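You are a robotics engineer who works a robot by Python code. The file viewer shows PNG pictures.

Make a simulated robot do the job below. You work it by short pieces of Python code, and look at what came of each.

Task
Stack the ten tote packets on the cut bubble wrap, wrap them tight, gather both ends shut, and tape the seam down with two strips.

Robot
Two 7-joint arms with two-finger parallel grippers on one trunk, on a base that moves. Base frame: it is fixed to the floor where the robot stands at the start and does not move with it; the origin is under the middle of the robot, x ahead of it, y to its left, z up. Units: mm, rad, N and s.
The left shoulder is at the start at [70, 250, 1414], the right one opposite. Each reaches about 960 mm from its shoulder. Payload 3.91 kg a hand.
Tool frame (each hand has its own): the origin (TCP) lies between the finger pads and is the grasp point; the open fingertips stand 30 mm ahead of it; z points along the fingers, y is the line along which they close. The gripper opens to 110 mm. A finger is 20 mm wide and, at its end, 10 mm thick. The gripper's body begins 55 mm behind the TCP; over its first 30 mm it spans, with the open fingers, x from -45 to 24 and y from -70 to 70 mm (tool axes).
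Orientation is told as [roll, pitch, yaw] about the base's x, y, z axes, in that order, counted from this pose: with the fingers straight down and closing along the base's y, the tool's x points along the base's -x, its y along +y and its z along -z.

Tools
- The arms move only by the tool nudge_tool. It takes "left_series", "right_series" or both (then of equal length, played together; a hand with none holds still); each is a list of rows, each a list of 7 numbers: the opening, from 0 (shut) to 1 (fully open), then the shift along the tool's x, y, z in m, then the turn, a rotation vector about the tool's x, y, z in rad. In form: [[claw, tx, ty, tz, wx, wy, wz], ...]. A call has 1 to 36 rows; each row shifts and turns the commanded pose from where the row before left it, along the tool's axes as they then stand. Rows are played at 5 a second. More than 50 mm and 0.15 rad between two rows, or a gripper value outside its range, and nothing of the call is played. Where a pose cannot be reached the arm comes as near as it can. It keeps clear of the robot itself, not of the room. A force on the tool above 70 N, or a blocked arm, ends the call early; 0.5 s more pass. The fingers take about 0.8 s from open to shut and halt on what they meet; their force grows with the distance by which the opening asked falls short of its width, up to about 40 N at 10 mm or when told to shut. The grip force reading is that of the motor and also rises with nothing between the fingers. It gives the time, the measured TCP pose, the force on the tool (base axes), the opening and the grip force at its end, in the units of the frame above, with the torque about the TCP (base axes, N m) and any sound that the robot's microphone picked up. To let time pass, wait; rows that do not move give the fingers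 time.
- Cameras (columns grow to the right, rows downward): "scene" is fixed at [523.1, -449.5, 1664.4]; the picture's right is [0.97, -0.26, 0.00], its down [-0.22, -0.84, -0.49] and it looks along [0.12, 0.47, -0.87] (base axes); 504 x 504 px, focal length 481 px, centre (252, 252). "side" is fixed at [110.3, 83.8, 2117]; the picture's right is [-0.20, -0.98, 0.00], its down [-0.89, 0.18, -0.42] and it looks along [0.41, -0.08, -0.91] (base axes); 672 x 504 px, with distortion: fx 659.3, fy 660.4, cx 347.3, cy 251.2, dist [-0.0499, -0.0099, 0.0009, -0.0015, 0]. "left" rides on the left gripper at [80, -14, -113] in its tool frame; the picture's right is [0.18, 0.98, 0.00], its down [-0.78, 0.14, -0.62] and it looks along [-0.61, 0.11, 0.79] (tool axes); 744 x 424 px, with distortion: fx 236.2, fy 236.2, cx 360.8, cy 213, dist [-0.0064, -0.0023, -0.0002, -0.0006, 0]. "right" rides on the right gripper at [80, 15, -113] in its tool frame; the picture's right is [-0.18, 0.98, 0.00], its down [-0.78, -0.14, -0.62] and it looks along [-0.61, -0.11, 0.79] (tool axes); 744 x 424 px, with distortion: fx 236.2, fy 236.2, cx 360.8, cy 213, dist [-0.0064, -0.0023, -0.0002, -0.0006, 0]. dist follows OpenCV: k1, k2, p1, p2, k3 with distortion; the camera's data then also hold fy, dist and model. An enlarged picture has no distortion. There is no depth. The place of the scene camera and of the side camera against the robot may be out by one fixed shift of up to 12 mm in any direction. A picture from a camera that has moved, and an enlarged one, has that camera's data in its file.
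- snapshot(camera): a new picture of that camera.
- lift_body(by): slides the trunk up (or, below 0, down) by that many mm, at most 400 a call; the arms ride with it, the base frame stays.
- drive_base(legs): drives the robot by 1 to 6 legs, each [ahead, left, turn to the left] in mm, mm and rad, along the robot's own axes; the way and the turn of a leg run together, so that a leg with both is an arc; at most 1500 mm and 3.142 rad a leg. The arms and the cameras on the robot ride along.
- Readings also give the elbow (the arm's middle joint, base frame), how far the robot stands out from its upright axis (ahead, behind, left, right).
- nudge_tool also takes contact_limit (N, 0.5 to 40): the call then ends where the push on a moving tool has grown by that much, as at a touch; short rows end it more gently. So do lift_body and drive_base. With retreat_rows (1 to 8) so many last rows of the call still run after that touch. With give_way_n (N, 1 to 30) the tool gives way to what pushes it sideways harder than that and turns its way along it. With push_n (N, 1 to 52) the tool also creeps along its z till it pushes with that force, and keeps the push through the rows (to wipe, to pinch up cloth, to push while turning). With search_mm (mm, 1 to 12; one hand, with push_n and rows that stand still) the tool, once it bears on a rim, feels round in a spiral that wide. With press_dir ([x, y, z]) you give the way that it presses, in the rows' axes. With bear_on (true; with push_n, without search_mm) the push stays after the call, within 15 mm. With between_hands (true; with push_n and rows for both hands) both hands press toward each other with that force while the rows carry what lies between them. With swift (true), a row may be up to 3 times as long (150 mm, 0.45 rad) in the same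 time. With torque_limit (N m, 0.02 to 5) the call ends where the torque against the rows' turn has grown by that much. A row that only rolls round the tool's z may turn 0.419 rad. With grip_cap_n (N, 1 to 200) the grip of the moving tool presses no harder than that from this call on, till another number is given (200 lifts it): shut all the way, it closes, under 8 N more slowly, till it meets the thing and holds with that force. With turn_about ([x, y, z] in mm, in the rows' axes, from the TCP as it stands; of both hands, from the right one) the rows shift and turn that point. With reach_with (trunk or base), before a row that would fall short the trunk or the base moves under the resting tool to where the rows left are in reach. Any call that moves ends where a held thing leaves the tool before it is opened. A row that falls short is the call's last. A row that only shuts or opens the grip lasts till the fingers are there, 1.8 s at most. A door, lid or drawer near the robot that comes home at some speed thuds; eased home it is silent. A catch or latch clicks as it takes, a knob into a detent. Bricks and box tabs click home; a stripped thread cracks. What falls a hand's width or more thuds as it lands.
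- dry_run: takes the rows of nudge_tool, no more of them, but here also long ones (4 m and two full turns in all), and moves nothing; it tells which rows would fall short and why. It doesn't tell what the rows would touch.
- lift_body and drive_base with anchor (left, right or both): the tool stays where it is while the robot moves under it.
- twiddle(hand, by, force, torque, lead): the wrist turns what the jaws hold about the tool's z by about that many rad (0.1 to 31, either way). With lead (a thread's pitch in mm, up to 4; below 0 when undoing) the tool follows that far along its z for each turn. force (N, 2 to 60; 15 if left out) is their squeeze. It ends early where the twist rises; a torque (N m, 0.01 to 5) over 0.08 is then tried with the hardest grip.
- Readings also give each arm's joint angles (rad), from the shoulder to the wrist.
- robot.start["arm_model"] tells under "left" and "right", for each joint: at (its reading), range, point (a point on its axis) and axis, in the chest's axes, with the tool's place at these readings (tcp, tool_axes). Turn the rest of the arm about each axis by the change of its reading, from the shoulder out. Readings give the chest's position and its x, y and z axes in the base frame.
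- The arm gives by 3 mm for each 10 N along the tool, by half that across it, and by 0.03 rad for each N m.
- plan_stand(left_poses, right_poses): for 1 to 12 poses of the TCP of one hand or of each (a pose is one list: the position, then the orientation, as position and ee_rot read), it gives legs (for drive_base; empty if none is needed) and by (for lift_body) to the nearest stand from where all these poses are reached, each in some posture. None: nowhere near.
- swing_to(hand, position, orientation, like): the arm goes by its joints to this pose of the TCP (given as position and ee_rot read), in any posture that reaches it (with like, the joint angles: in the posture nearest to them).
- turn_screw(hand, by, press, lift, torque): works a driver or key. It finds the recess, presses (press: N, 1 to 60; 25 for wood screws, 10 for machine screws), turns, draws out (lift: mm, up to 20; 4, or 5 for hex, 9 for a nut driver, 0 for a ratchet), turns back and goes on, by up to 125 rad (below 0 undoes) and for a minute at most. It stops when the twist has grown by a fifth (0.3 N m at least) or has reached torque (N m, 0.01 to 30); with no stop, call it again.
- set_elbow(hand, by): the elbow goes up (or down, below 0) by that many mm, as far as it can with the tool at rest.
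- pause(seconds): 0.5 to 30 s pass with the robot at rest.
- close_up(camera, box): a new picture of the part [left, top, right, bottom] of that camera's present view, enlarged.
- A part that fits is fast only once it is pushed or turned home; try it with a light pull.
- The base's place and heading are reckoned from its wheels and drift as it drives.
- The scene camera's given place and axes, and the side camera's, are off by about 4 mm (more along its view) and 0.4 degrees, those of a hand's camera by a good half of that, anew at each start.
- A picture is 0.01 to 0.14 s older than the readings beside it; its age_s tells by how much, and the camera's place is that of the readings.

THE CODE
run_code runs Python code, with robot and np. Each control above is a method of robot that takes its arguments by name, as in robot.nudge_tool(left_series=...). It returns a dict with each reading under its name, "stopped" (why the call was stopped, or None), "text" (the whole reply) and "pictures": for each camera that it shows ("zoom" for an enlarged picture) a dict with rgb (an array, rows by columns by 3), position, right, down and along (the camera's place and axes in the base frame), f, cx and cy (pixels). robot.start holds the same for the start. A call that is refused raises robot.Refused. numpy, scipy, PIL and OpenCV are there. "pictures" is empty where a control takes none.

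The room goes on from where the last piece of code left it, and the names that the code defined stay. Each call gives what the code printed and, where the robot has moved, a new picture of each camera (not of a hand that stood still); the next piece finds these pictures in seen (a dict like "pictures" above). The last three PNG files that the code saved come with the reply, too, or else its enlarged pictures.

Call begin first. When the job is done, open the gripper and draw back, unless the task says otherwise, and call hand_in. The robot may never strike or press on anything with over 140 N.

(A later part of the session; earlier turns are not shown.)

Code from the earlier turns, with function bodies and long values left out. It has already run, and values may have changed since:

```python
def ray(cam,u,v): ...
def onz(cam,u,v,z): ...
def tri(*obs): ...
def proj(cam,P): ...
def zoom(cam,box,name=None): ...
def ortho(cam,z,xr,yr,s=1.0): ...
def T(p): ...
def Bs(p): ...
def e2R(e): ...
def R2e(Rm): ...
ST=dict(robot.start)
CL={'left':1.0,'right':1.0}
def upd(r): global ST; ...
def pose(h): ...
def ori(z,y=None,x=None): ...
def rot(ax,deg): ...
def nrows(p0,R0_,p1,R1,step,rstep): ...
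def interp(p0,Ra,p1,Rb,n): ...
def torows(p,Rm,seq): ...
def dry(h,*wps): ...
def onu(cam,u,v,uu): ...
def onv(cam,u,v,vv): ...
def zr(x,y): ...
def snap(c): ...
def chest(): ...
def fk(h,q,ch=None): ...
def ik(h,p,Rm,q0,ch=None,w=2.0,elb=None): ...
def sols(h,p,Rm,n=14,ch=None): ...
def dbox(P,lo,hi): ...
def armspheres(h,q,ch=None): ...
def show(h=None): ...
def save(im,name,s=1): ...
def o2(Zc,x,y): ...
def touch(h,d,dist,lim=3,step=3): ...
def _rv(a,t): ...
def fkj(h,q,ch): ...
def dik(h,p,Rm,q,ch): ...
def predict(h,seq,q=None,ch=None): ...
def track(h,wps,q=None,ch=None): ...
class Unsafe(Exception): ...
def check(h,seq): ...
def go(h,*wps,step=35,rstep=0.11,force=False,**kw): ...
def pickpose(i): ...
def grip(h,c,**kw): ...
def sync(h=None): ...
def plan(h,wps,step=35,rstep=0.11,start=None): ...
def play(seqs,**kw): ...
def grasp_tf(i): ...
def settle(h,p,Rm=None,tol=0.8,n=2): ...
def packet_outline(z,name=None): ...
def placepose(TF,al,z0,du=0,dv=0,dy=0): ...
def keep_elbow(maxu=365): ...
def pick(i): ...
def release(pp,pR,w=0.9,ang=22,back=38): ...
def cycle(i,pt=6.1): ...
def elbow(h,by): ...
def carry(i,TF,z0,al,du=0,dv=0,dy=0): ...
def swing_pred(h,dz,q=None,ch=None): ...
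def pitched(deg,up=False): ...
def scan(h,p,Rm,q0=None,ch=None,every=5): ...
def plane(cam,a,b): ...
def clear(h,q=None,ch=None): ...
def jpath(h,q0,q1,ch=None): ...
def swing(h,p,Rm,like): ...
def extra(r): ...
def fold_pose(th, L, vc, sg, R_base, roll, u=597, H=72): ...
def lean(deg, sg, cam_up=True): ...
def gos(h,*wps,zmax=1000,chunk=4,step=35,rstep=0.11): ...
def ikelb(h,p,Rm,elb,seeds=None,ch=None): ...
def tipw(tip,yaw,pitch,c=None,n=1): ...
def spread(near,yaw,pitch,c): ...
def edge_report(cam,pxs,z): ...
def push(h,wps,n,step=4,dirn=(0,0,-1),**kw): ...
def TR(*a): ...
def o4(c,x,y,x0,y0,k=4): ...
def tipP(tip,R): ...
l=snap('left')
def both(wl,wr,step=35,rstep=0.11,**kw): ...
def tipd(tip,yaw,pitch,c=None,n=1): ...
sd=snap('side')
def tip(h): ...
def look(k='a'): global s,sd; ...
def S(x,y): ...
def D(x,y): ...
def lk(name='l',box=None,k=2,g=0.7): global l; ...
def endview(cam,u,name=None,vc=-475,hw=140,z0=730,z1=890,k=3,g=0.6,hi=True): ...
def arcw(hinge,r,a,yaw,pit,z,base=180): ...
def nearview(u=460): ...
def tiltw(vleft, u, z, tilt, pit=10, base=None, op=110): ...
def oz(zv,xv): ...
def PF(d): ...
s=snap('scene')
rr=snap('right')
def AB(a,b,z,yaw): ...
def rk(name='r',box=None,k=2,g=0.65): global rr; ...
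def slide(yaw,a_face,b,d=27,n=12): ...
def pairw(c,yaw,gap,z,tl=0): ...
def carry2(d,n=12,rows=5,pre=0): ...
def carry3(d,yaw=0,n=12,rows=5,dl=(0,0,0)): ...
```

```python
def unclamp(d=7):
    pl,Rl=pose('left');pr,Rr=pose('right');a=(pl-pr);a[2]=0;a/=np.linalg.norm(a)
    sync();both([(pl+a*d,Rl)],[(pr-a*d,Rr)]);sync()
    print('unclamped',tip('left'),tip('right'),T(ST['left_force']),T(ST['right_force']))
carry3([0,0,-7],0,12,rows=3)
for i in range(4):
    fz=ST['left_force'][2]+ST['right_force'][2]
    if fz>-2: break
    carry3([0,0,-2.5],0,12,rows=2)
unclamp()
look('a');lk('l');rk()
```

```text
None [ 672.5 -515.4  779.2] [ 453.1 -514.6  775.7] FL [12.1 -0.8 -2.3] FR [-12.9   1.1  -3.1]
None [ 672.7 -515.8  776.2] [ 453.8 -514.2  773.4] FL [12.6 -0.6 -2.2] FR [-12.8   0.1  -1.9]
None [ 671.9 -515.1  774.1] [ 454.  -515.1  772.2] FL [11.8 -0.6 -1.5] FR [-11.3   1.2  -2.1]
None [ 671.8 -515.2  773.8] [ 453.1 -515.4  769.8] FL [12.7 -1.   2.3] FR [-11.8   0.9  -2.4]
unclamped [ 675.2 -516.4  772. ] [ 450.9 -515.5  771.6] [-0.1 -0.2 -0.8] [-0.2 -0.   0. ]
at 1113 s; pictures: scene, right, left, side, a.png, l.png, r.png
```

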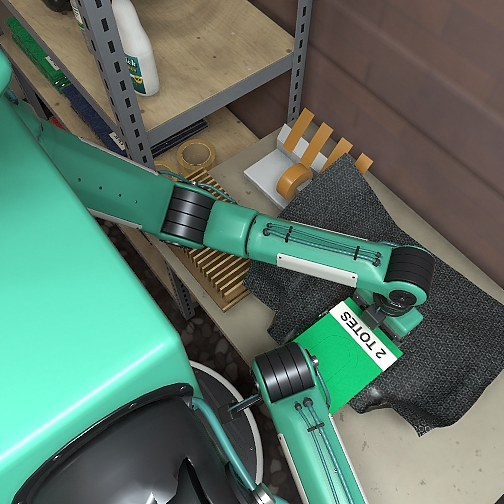

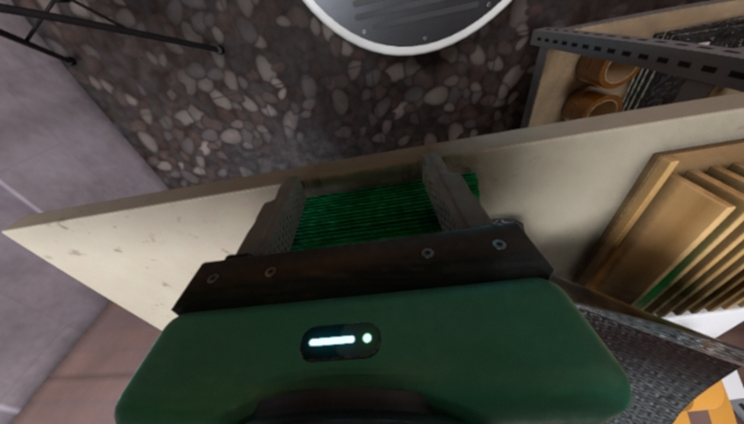

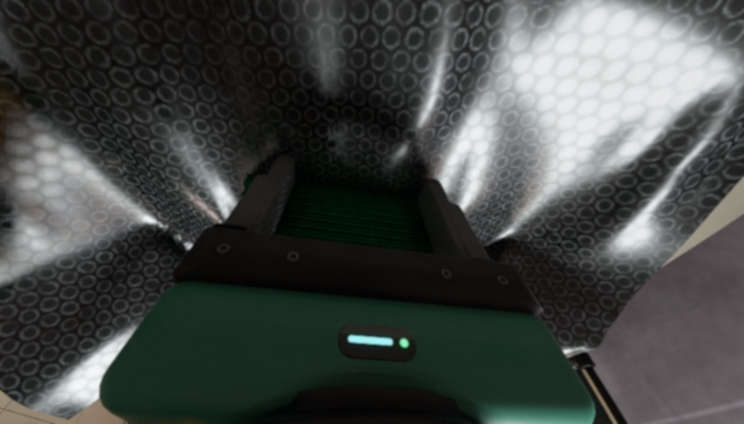

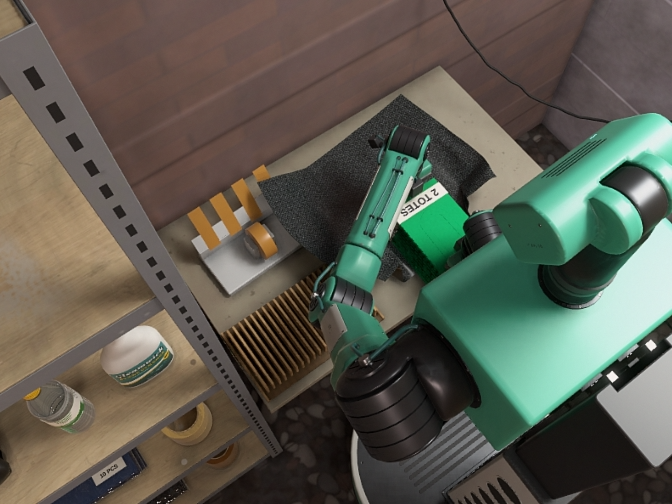

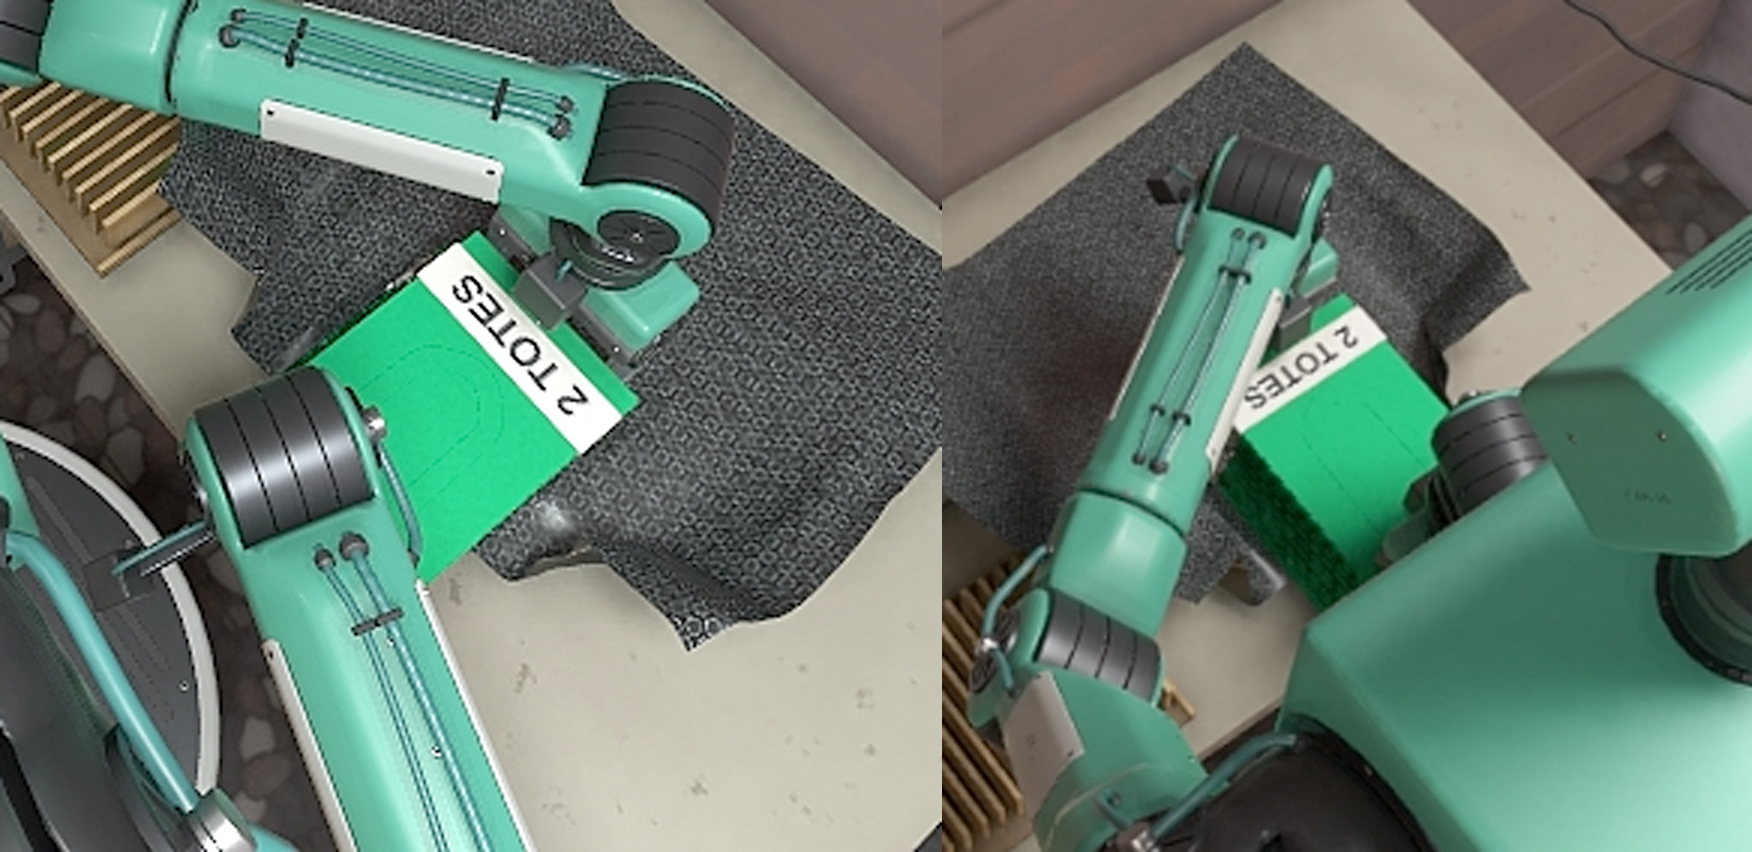

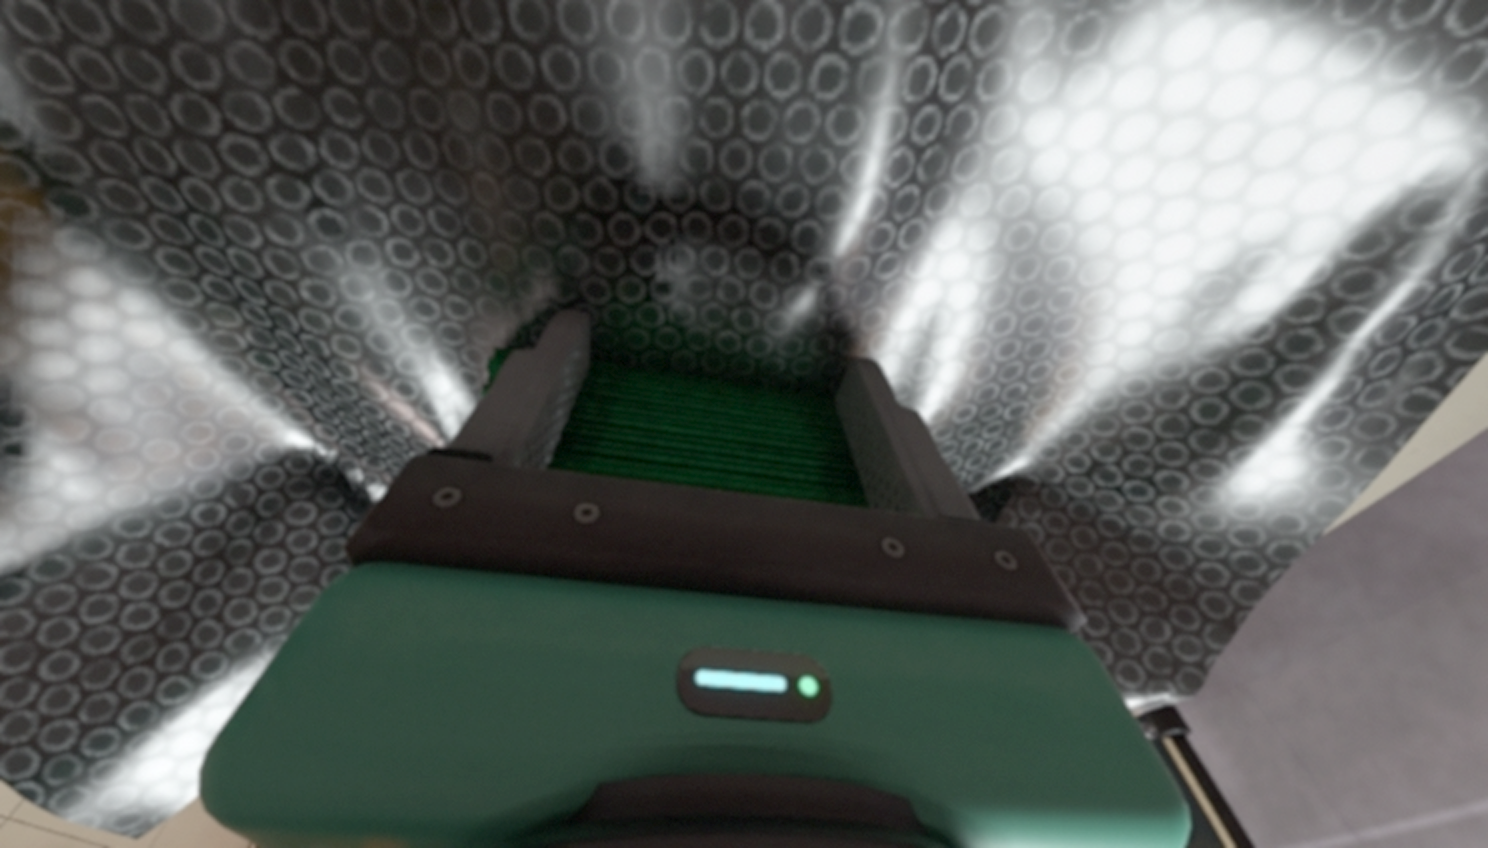

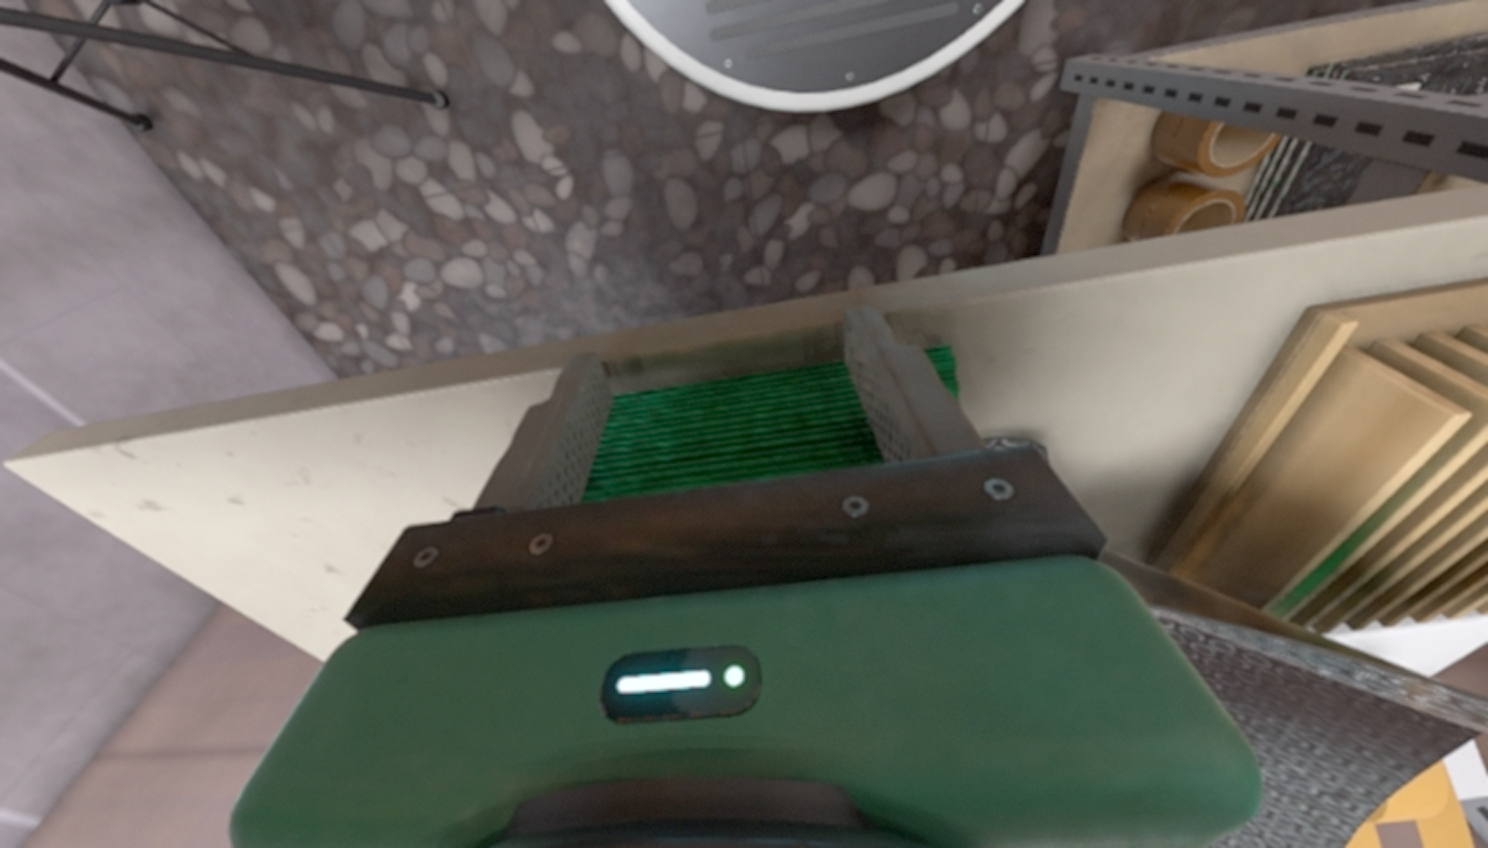

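```python
print('FR',T(onz(*D(1245,42),764)),'NR',TR(S(688,650),D(1530,290)),'FL',TR((sd,259,180.5),(s,347.3,153)))
print('far rim',T(onz(*D(1150,125),764)),T(onz(*D(1020,222),768)),T(onz(*S(740,115),766)),T(onz(*S(935,248),764)))
print('right edge',T(onz(*D(1350,132),764)),T(onz(*S(940,455),764)),T(onz(*S(850,560),766)))
print('near rim',TR(S(510,578),D(1447,362)),TR(S(232,332),D(1250,604)))
for z in (760,764,768): print(z,T(onz(*o2(rr,950,347),z)),T(onz(*o2(rr,620,396),z)),T(onz(*o2(l,498,350),z)))
print('top',TR(S(638,402),D(1342,292)))
zr1=zoom('right',[280,140,500,260],'z1.png');zl1=zoom('left',[230,140,450,260],'z2.png')
```

```text
FR [ 927.4 -706.8  764. ] NR (array([ 577.9, -702.9,  832.4]), array([1.8, 1.8])) FL (array([ 842. , -242.7,  912.8]), array([6.9, 6.9]))
far rim [ 905.3 -589.5  764. ] [ 887.6 -445.3  768. ] [ 903.  -492.9  766. ] [ 927.6 -642.8  764. ]
right edge [ 802.7 -720.8  764. ] [ 814.  -731.6  764. ] [ 717.8 -736.5  766. ]
near rim (array([ 550.7, -613.7,  824.4]), array([16.2, 16.2])) (array([ 517. , -391.6,  770. ]), array([2.3, 2.3]))
760 [ 467.8 -433.6  760. ] [ 467.3 -559.6  760. ] [ 654.1 -434.   760. ]
764 [ 465.  -435.4  764. ] [ 464.5 -558.   764. ] [ 656.9 -435.8  764. ]
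768 [ 462.2 -437.1  768. ] [ 461.7 -556.4  768. ] [ 659.7 -437.6  768. ]
top (array([ 665.1, -591.2,  820.2]), array([2., 2.]))
at 1113 s; pictures: z1.png, z2.png
```

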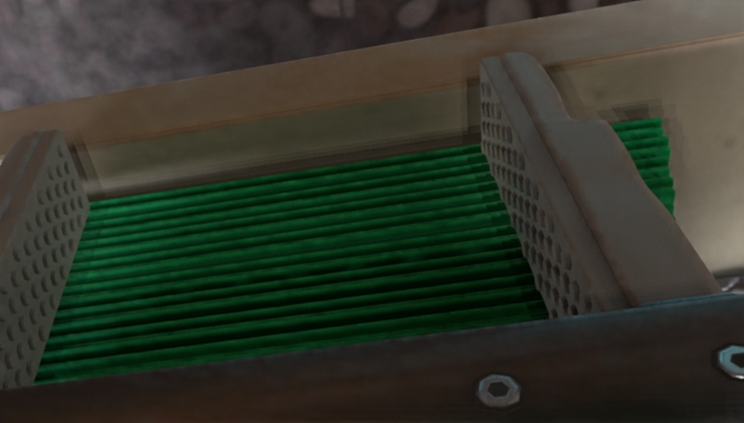

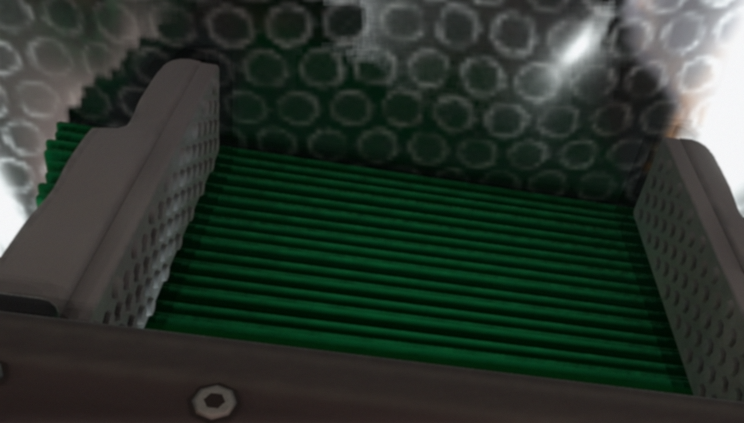

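```python
wl_,wr_=pairw([563,-512],0,226,766.5,tl=2.5);both([wl_],[wr_])
wl_,wr_=pairw([563,-512],0,221.5,766.5,tl=2.5);both([wl_],[wr_])
W=[pairw([563-45*t,-512],0,222,766.5,tl=2.5) for t in np.linspace(1/7,1,7)]
r=both([w[0] for w in W],[w[1] for w in W],step=40)
show();print(tip('left'),tip('right'))
look('a');lk('l');rk()
```

```text
left p [ 630.1 -511.2  797.2] z [-0.04, 0.0, -1.0] y [0.0, -1.0, -0.0] w 88.1 g 0.2 F [-0.1 -0.7  0.3] elb [ 454.4 -188.7  955.4] q [0.54, -0.13, -1.06, 1.34, 0.44, -1.73, -2.05] {'table': 86}
right p [ 406.1 -512.2  796.1] z [0.04, 0.0, -1.0] y [0.0, 1.0, 0.0] w 82.6 g 0.1 F [-0.2  0.8  0. ] elb [ 293.4 -870.5  980. ] q [0.14, 0.72, -1.22, 2.3, 0.33, -1.63, 1.31] {'lamp': 81, 'cable': 81, 'table': 94}
[ 628.9 -511.1  767.2] [ 407.4 -512.2  766.1]
at 1117 s; pictures: scene, right, left, side, a.png, l.png, r.png
```

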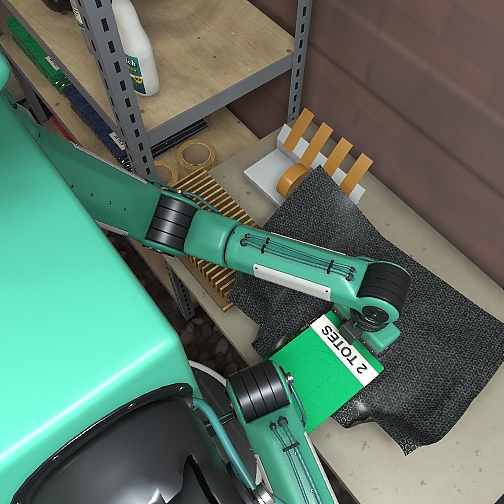

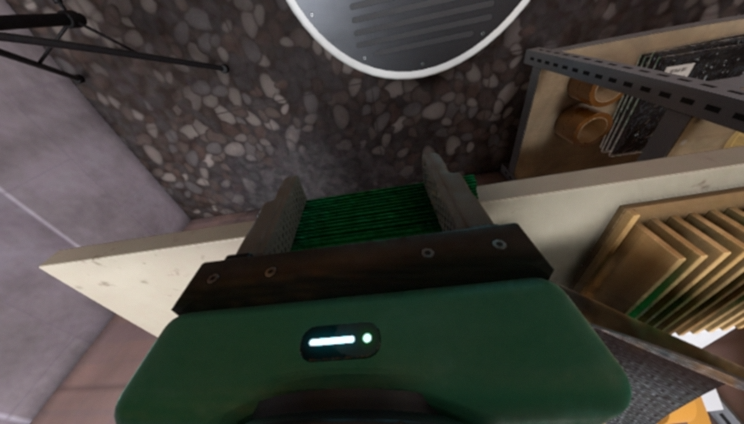

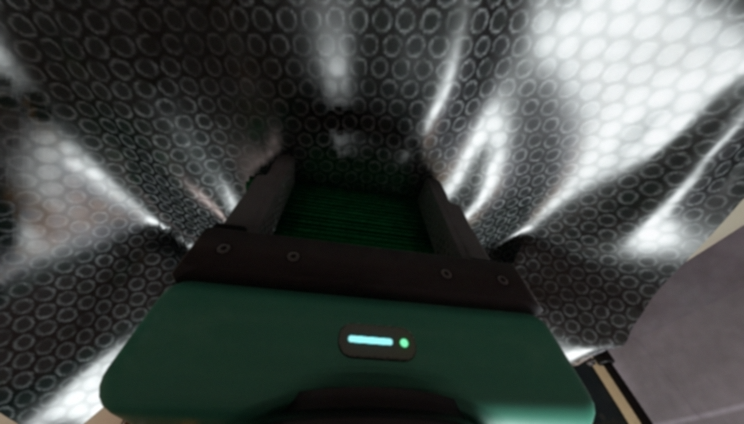

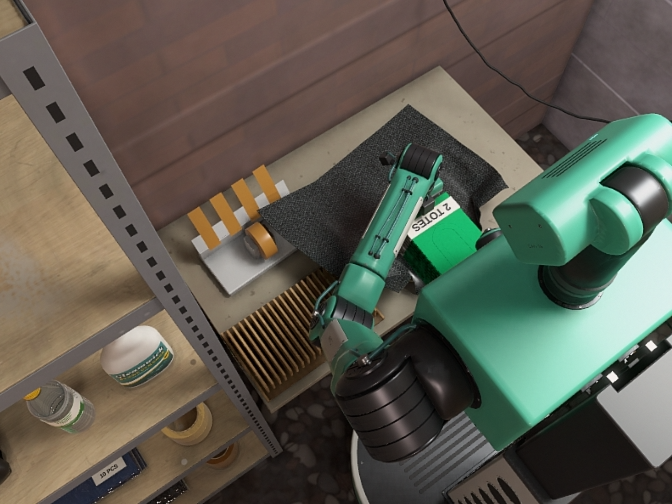

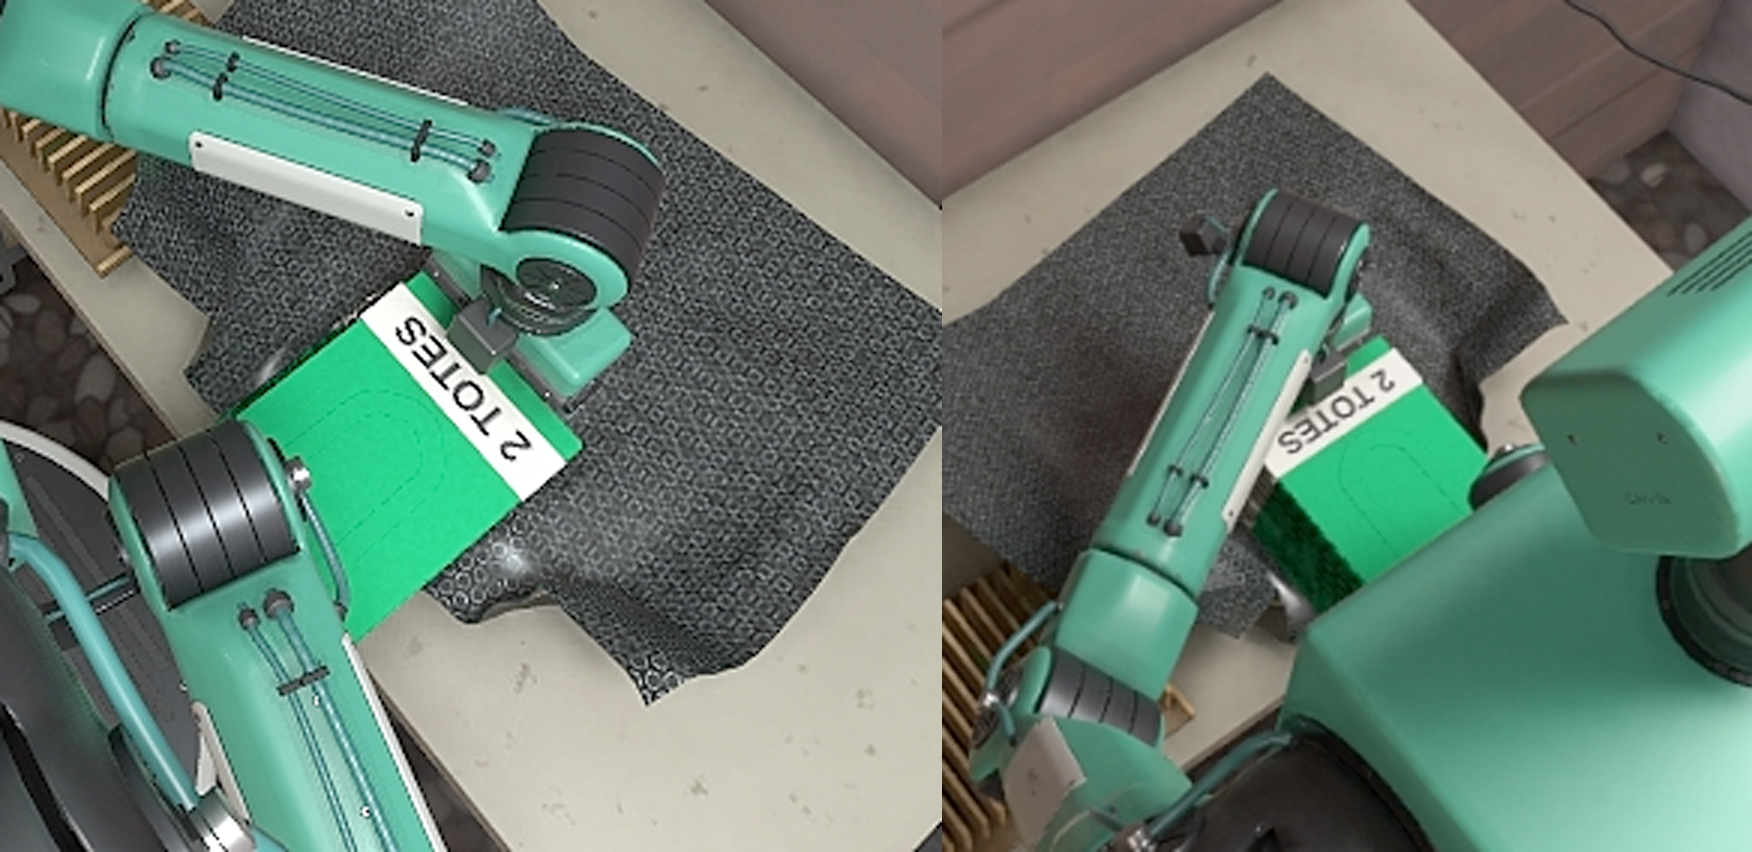

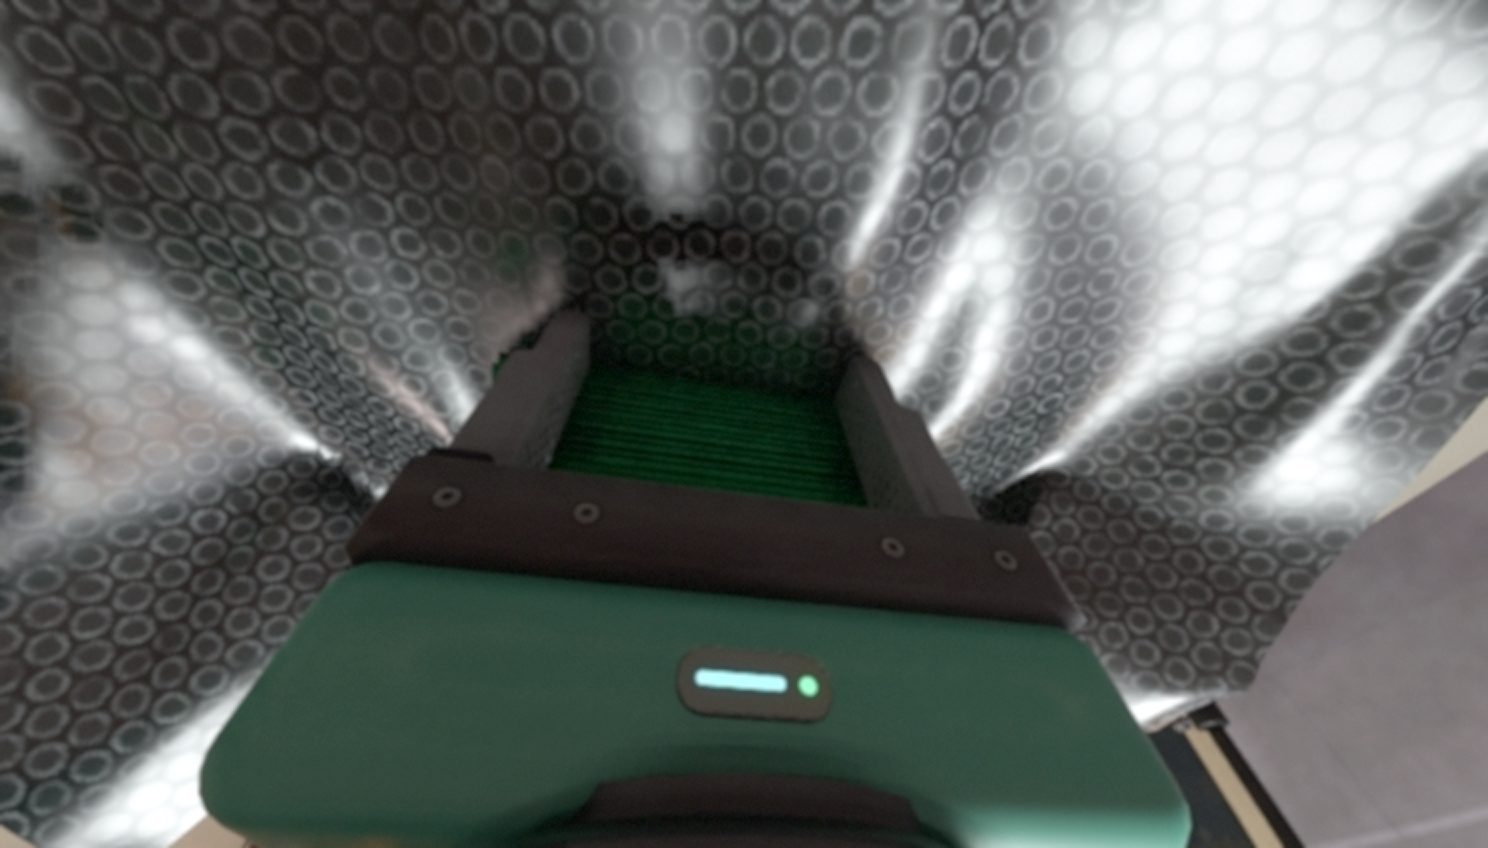

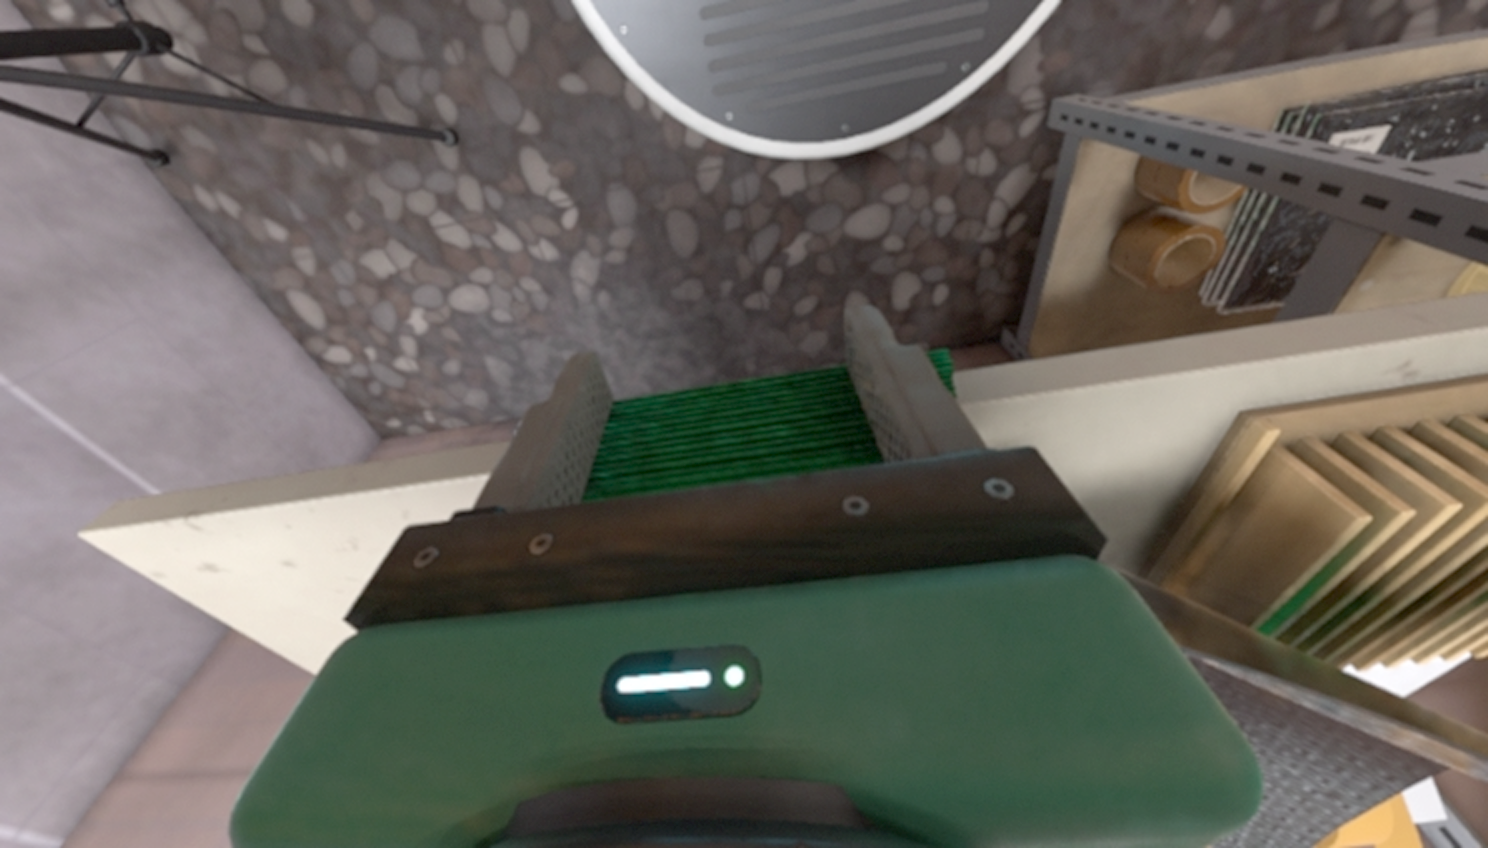

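```python
wl_,wr_=pairw([518,-512],0,226,764.5,tl=4);both([wl_],[wr_])
wl_,wr_=pairw([518,-512],0,220.5,764.5,tl=4);both([wl_+(None,2)],[wr_+(None,2)])
print(tip('left'),tip('right'),T(ST['left_force']),T(ST['right_force']))
carry2([0,0,12],16,rows=4,pre=5)
fz=ST['left_force'][2]+ST['right_force'][2];print(fz)
if fz<-4.8: carry3([0,0,16],0,16,rows=3)
look('a');lk('l');rk()
```

```text
[ 629.8 -512.4  763.9] [ 407.3 -511.4  763.8] [ 0.3 -0.1  1.8] [-0.2 -1.2  0.3]
None []
[ 626.2 -511.6  774.4] [ 406.3 -509.7  775.9] FL [16.4 -0.5 -2.7] FR [-16.3   0.2  -3.6]
-6.300000000000001
None [ 626.6 -511.   789.3] [ 407.8 -510.6  789.9] FL [15.7 -0.7 -3. ] FR [-16.3   1.3  -3.5]
at 1122 s; pictures: scene, right, left, side, a.png, l.png, r.png
```

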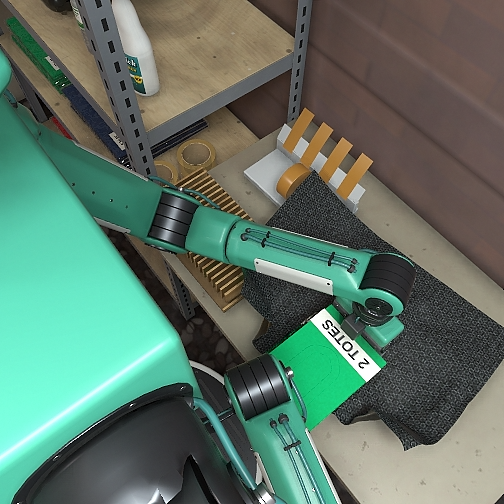

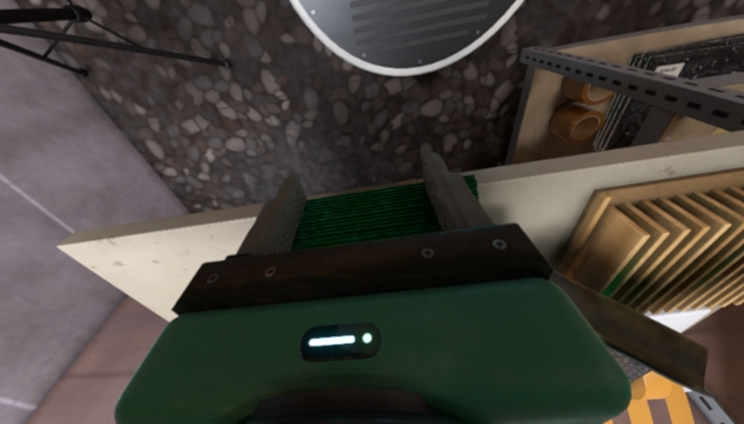

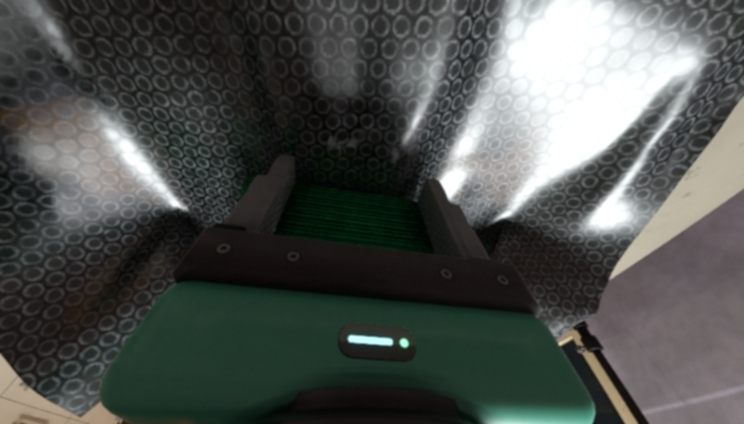

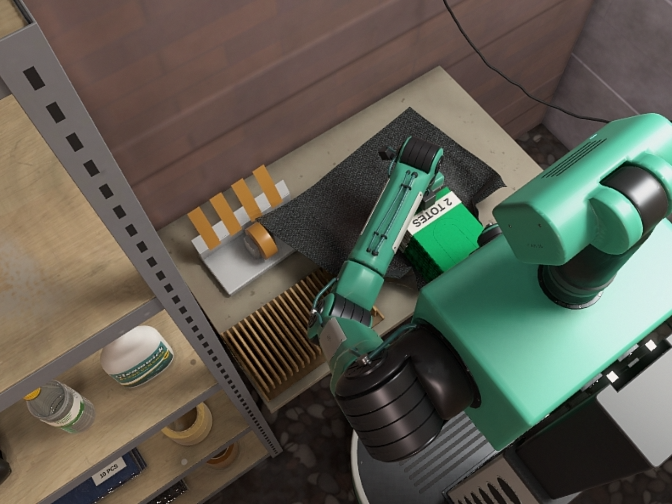

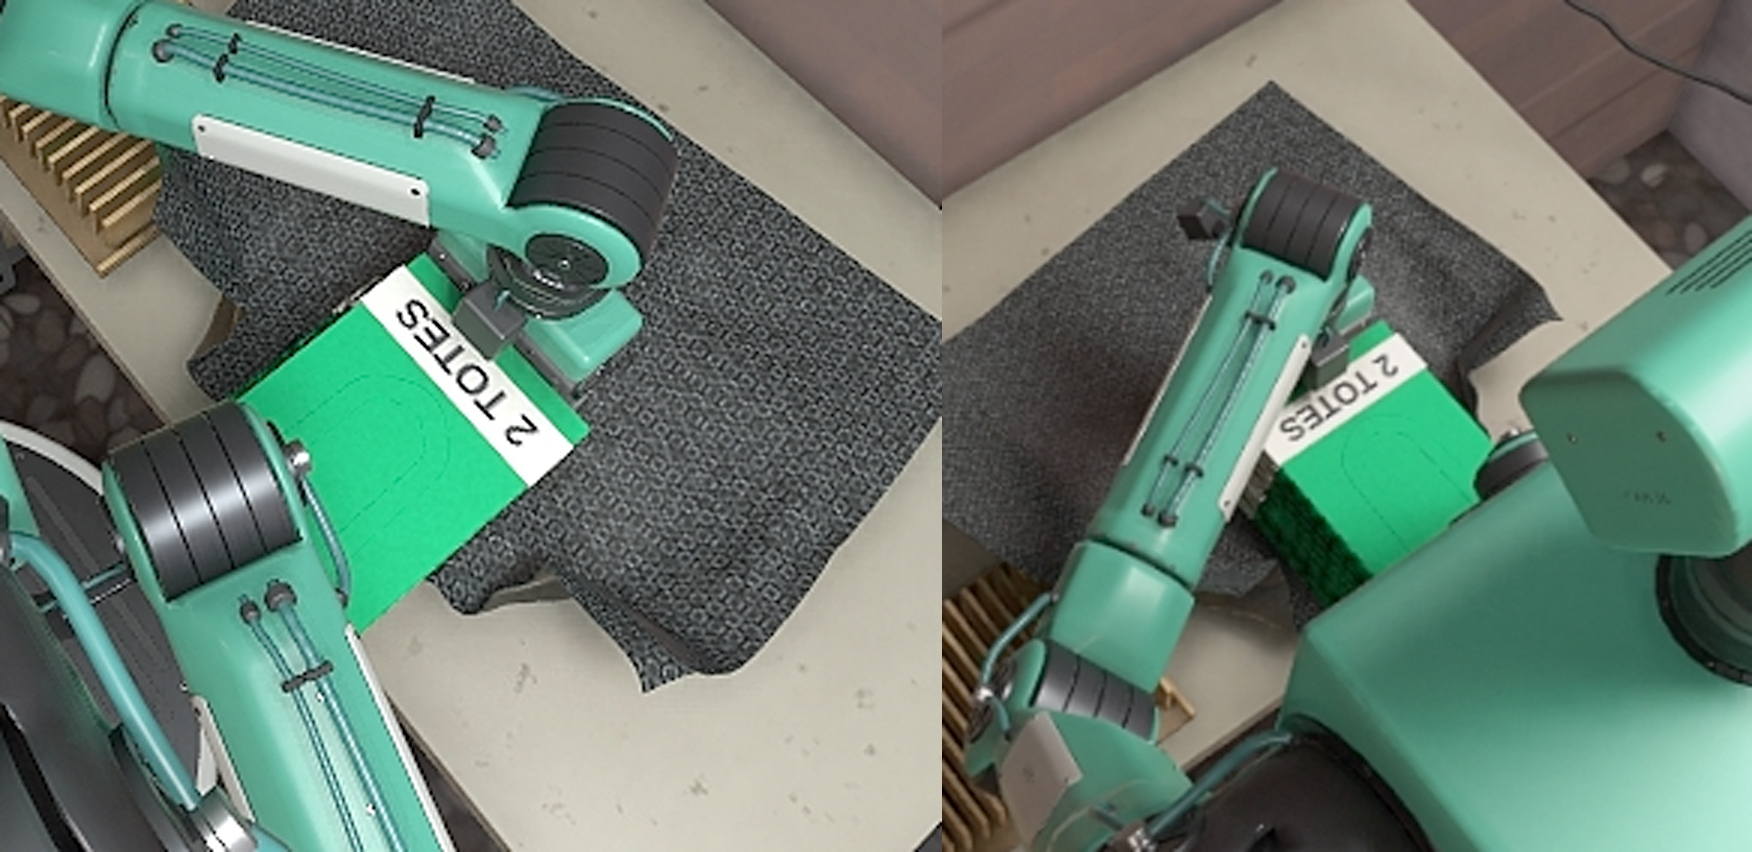

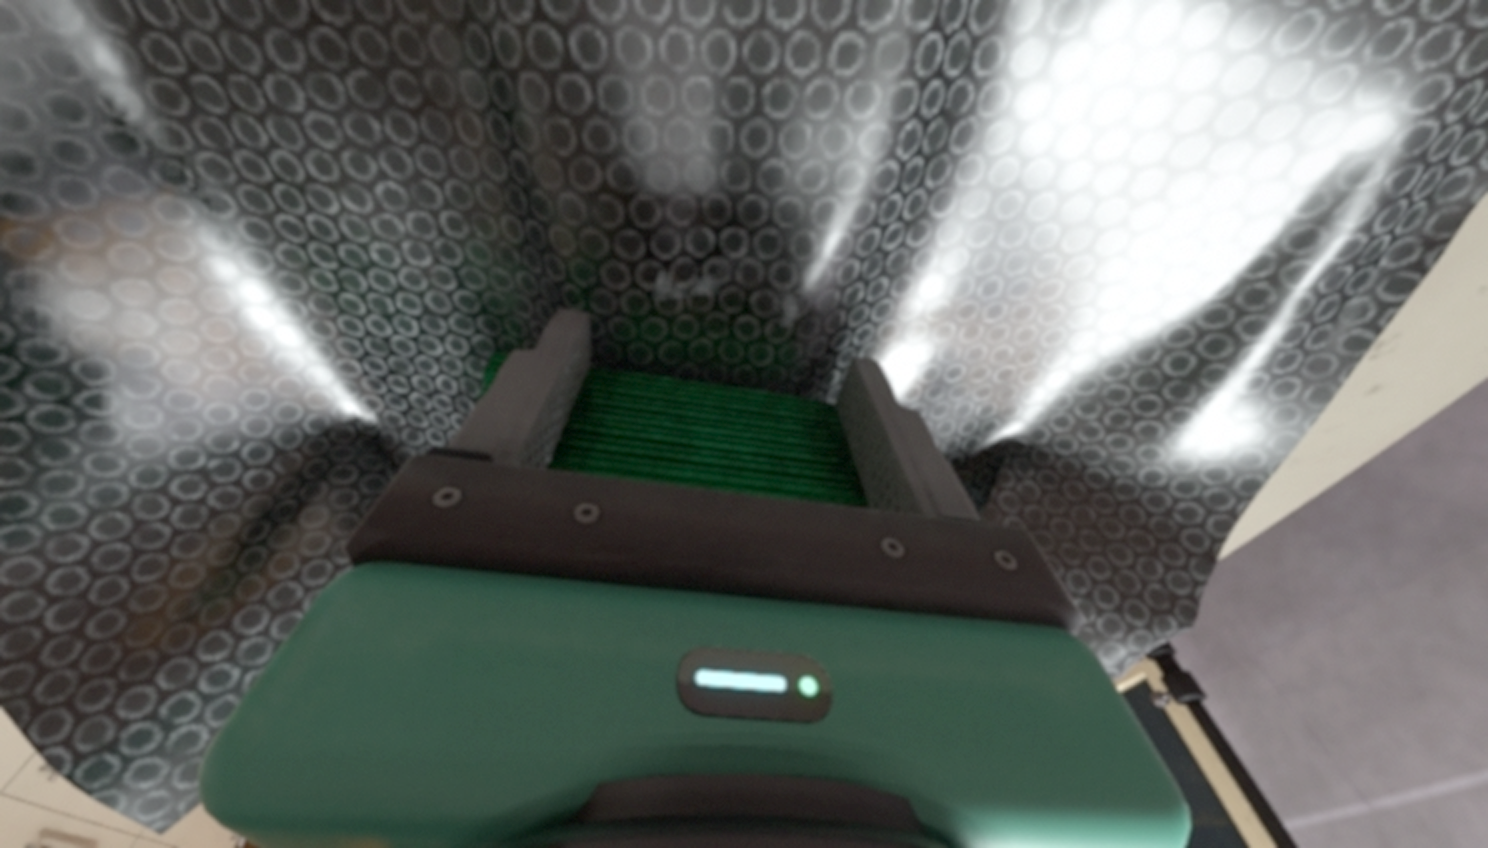

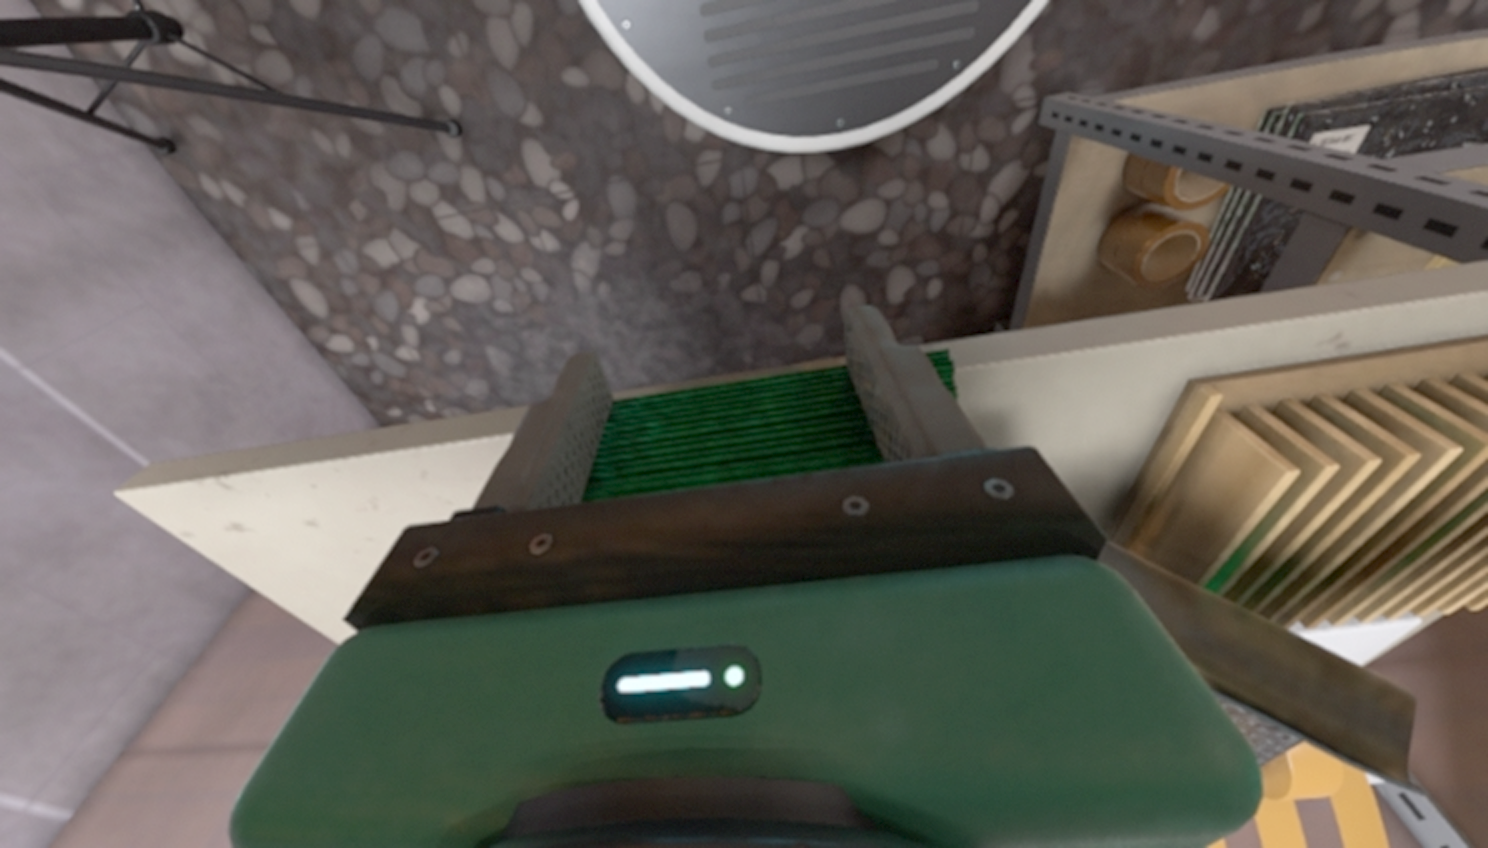

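```python
carry3([0,0,12],0,16,rows=2)
carry3([90,6,0],5,16,rows=10)
look('a');lk('l');rk()
```

```text
None [ 627.  -511.2  802.4] [ 408.1 -510.5  802.9] FL [15.8 -0.7 -2.7] FR [-16.4   1.2  -3.2]
None [ 715.4 -494.1  800.7] [ 497.5 -511.4  805.8] FL [ 9.3 -0.1 -2.3] FR [-9.1  0.4 -1.9]
at 1126 s; pictures: scene, right, left, side, a.png, l.png, r.png
```

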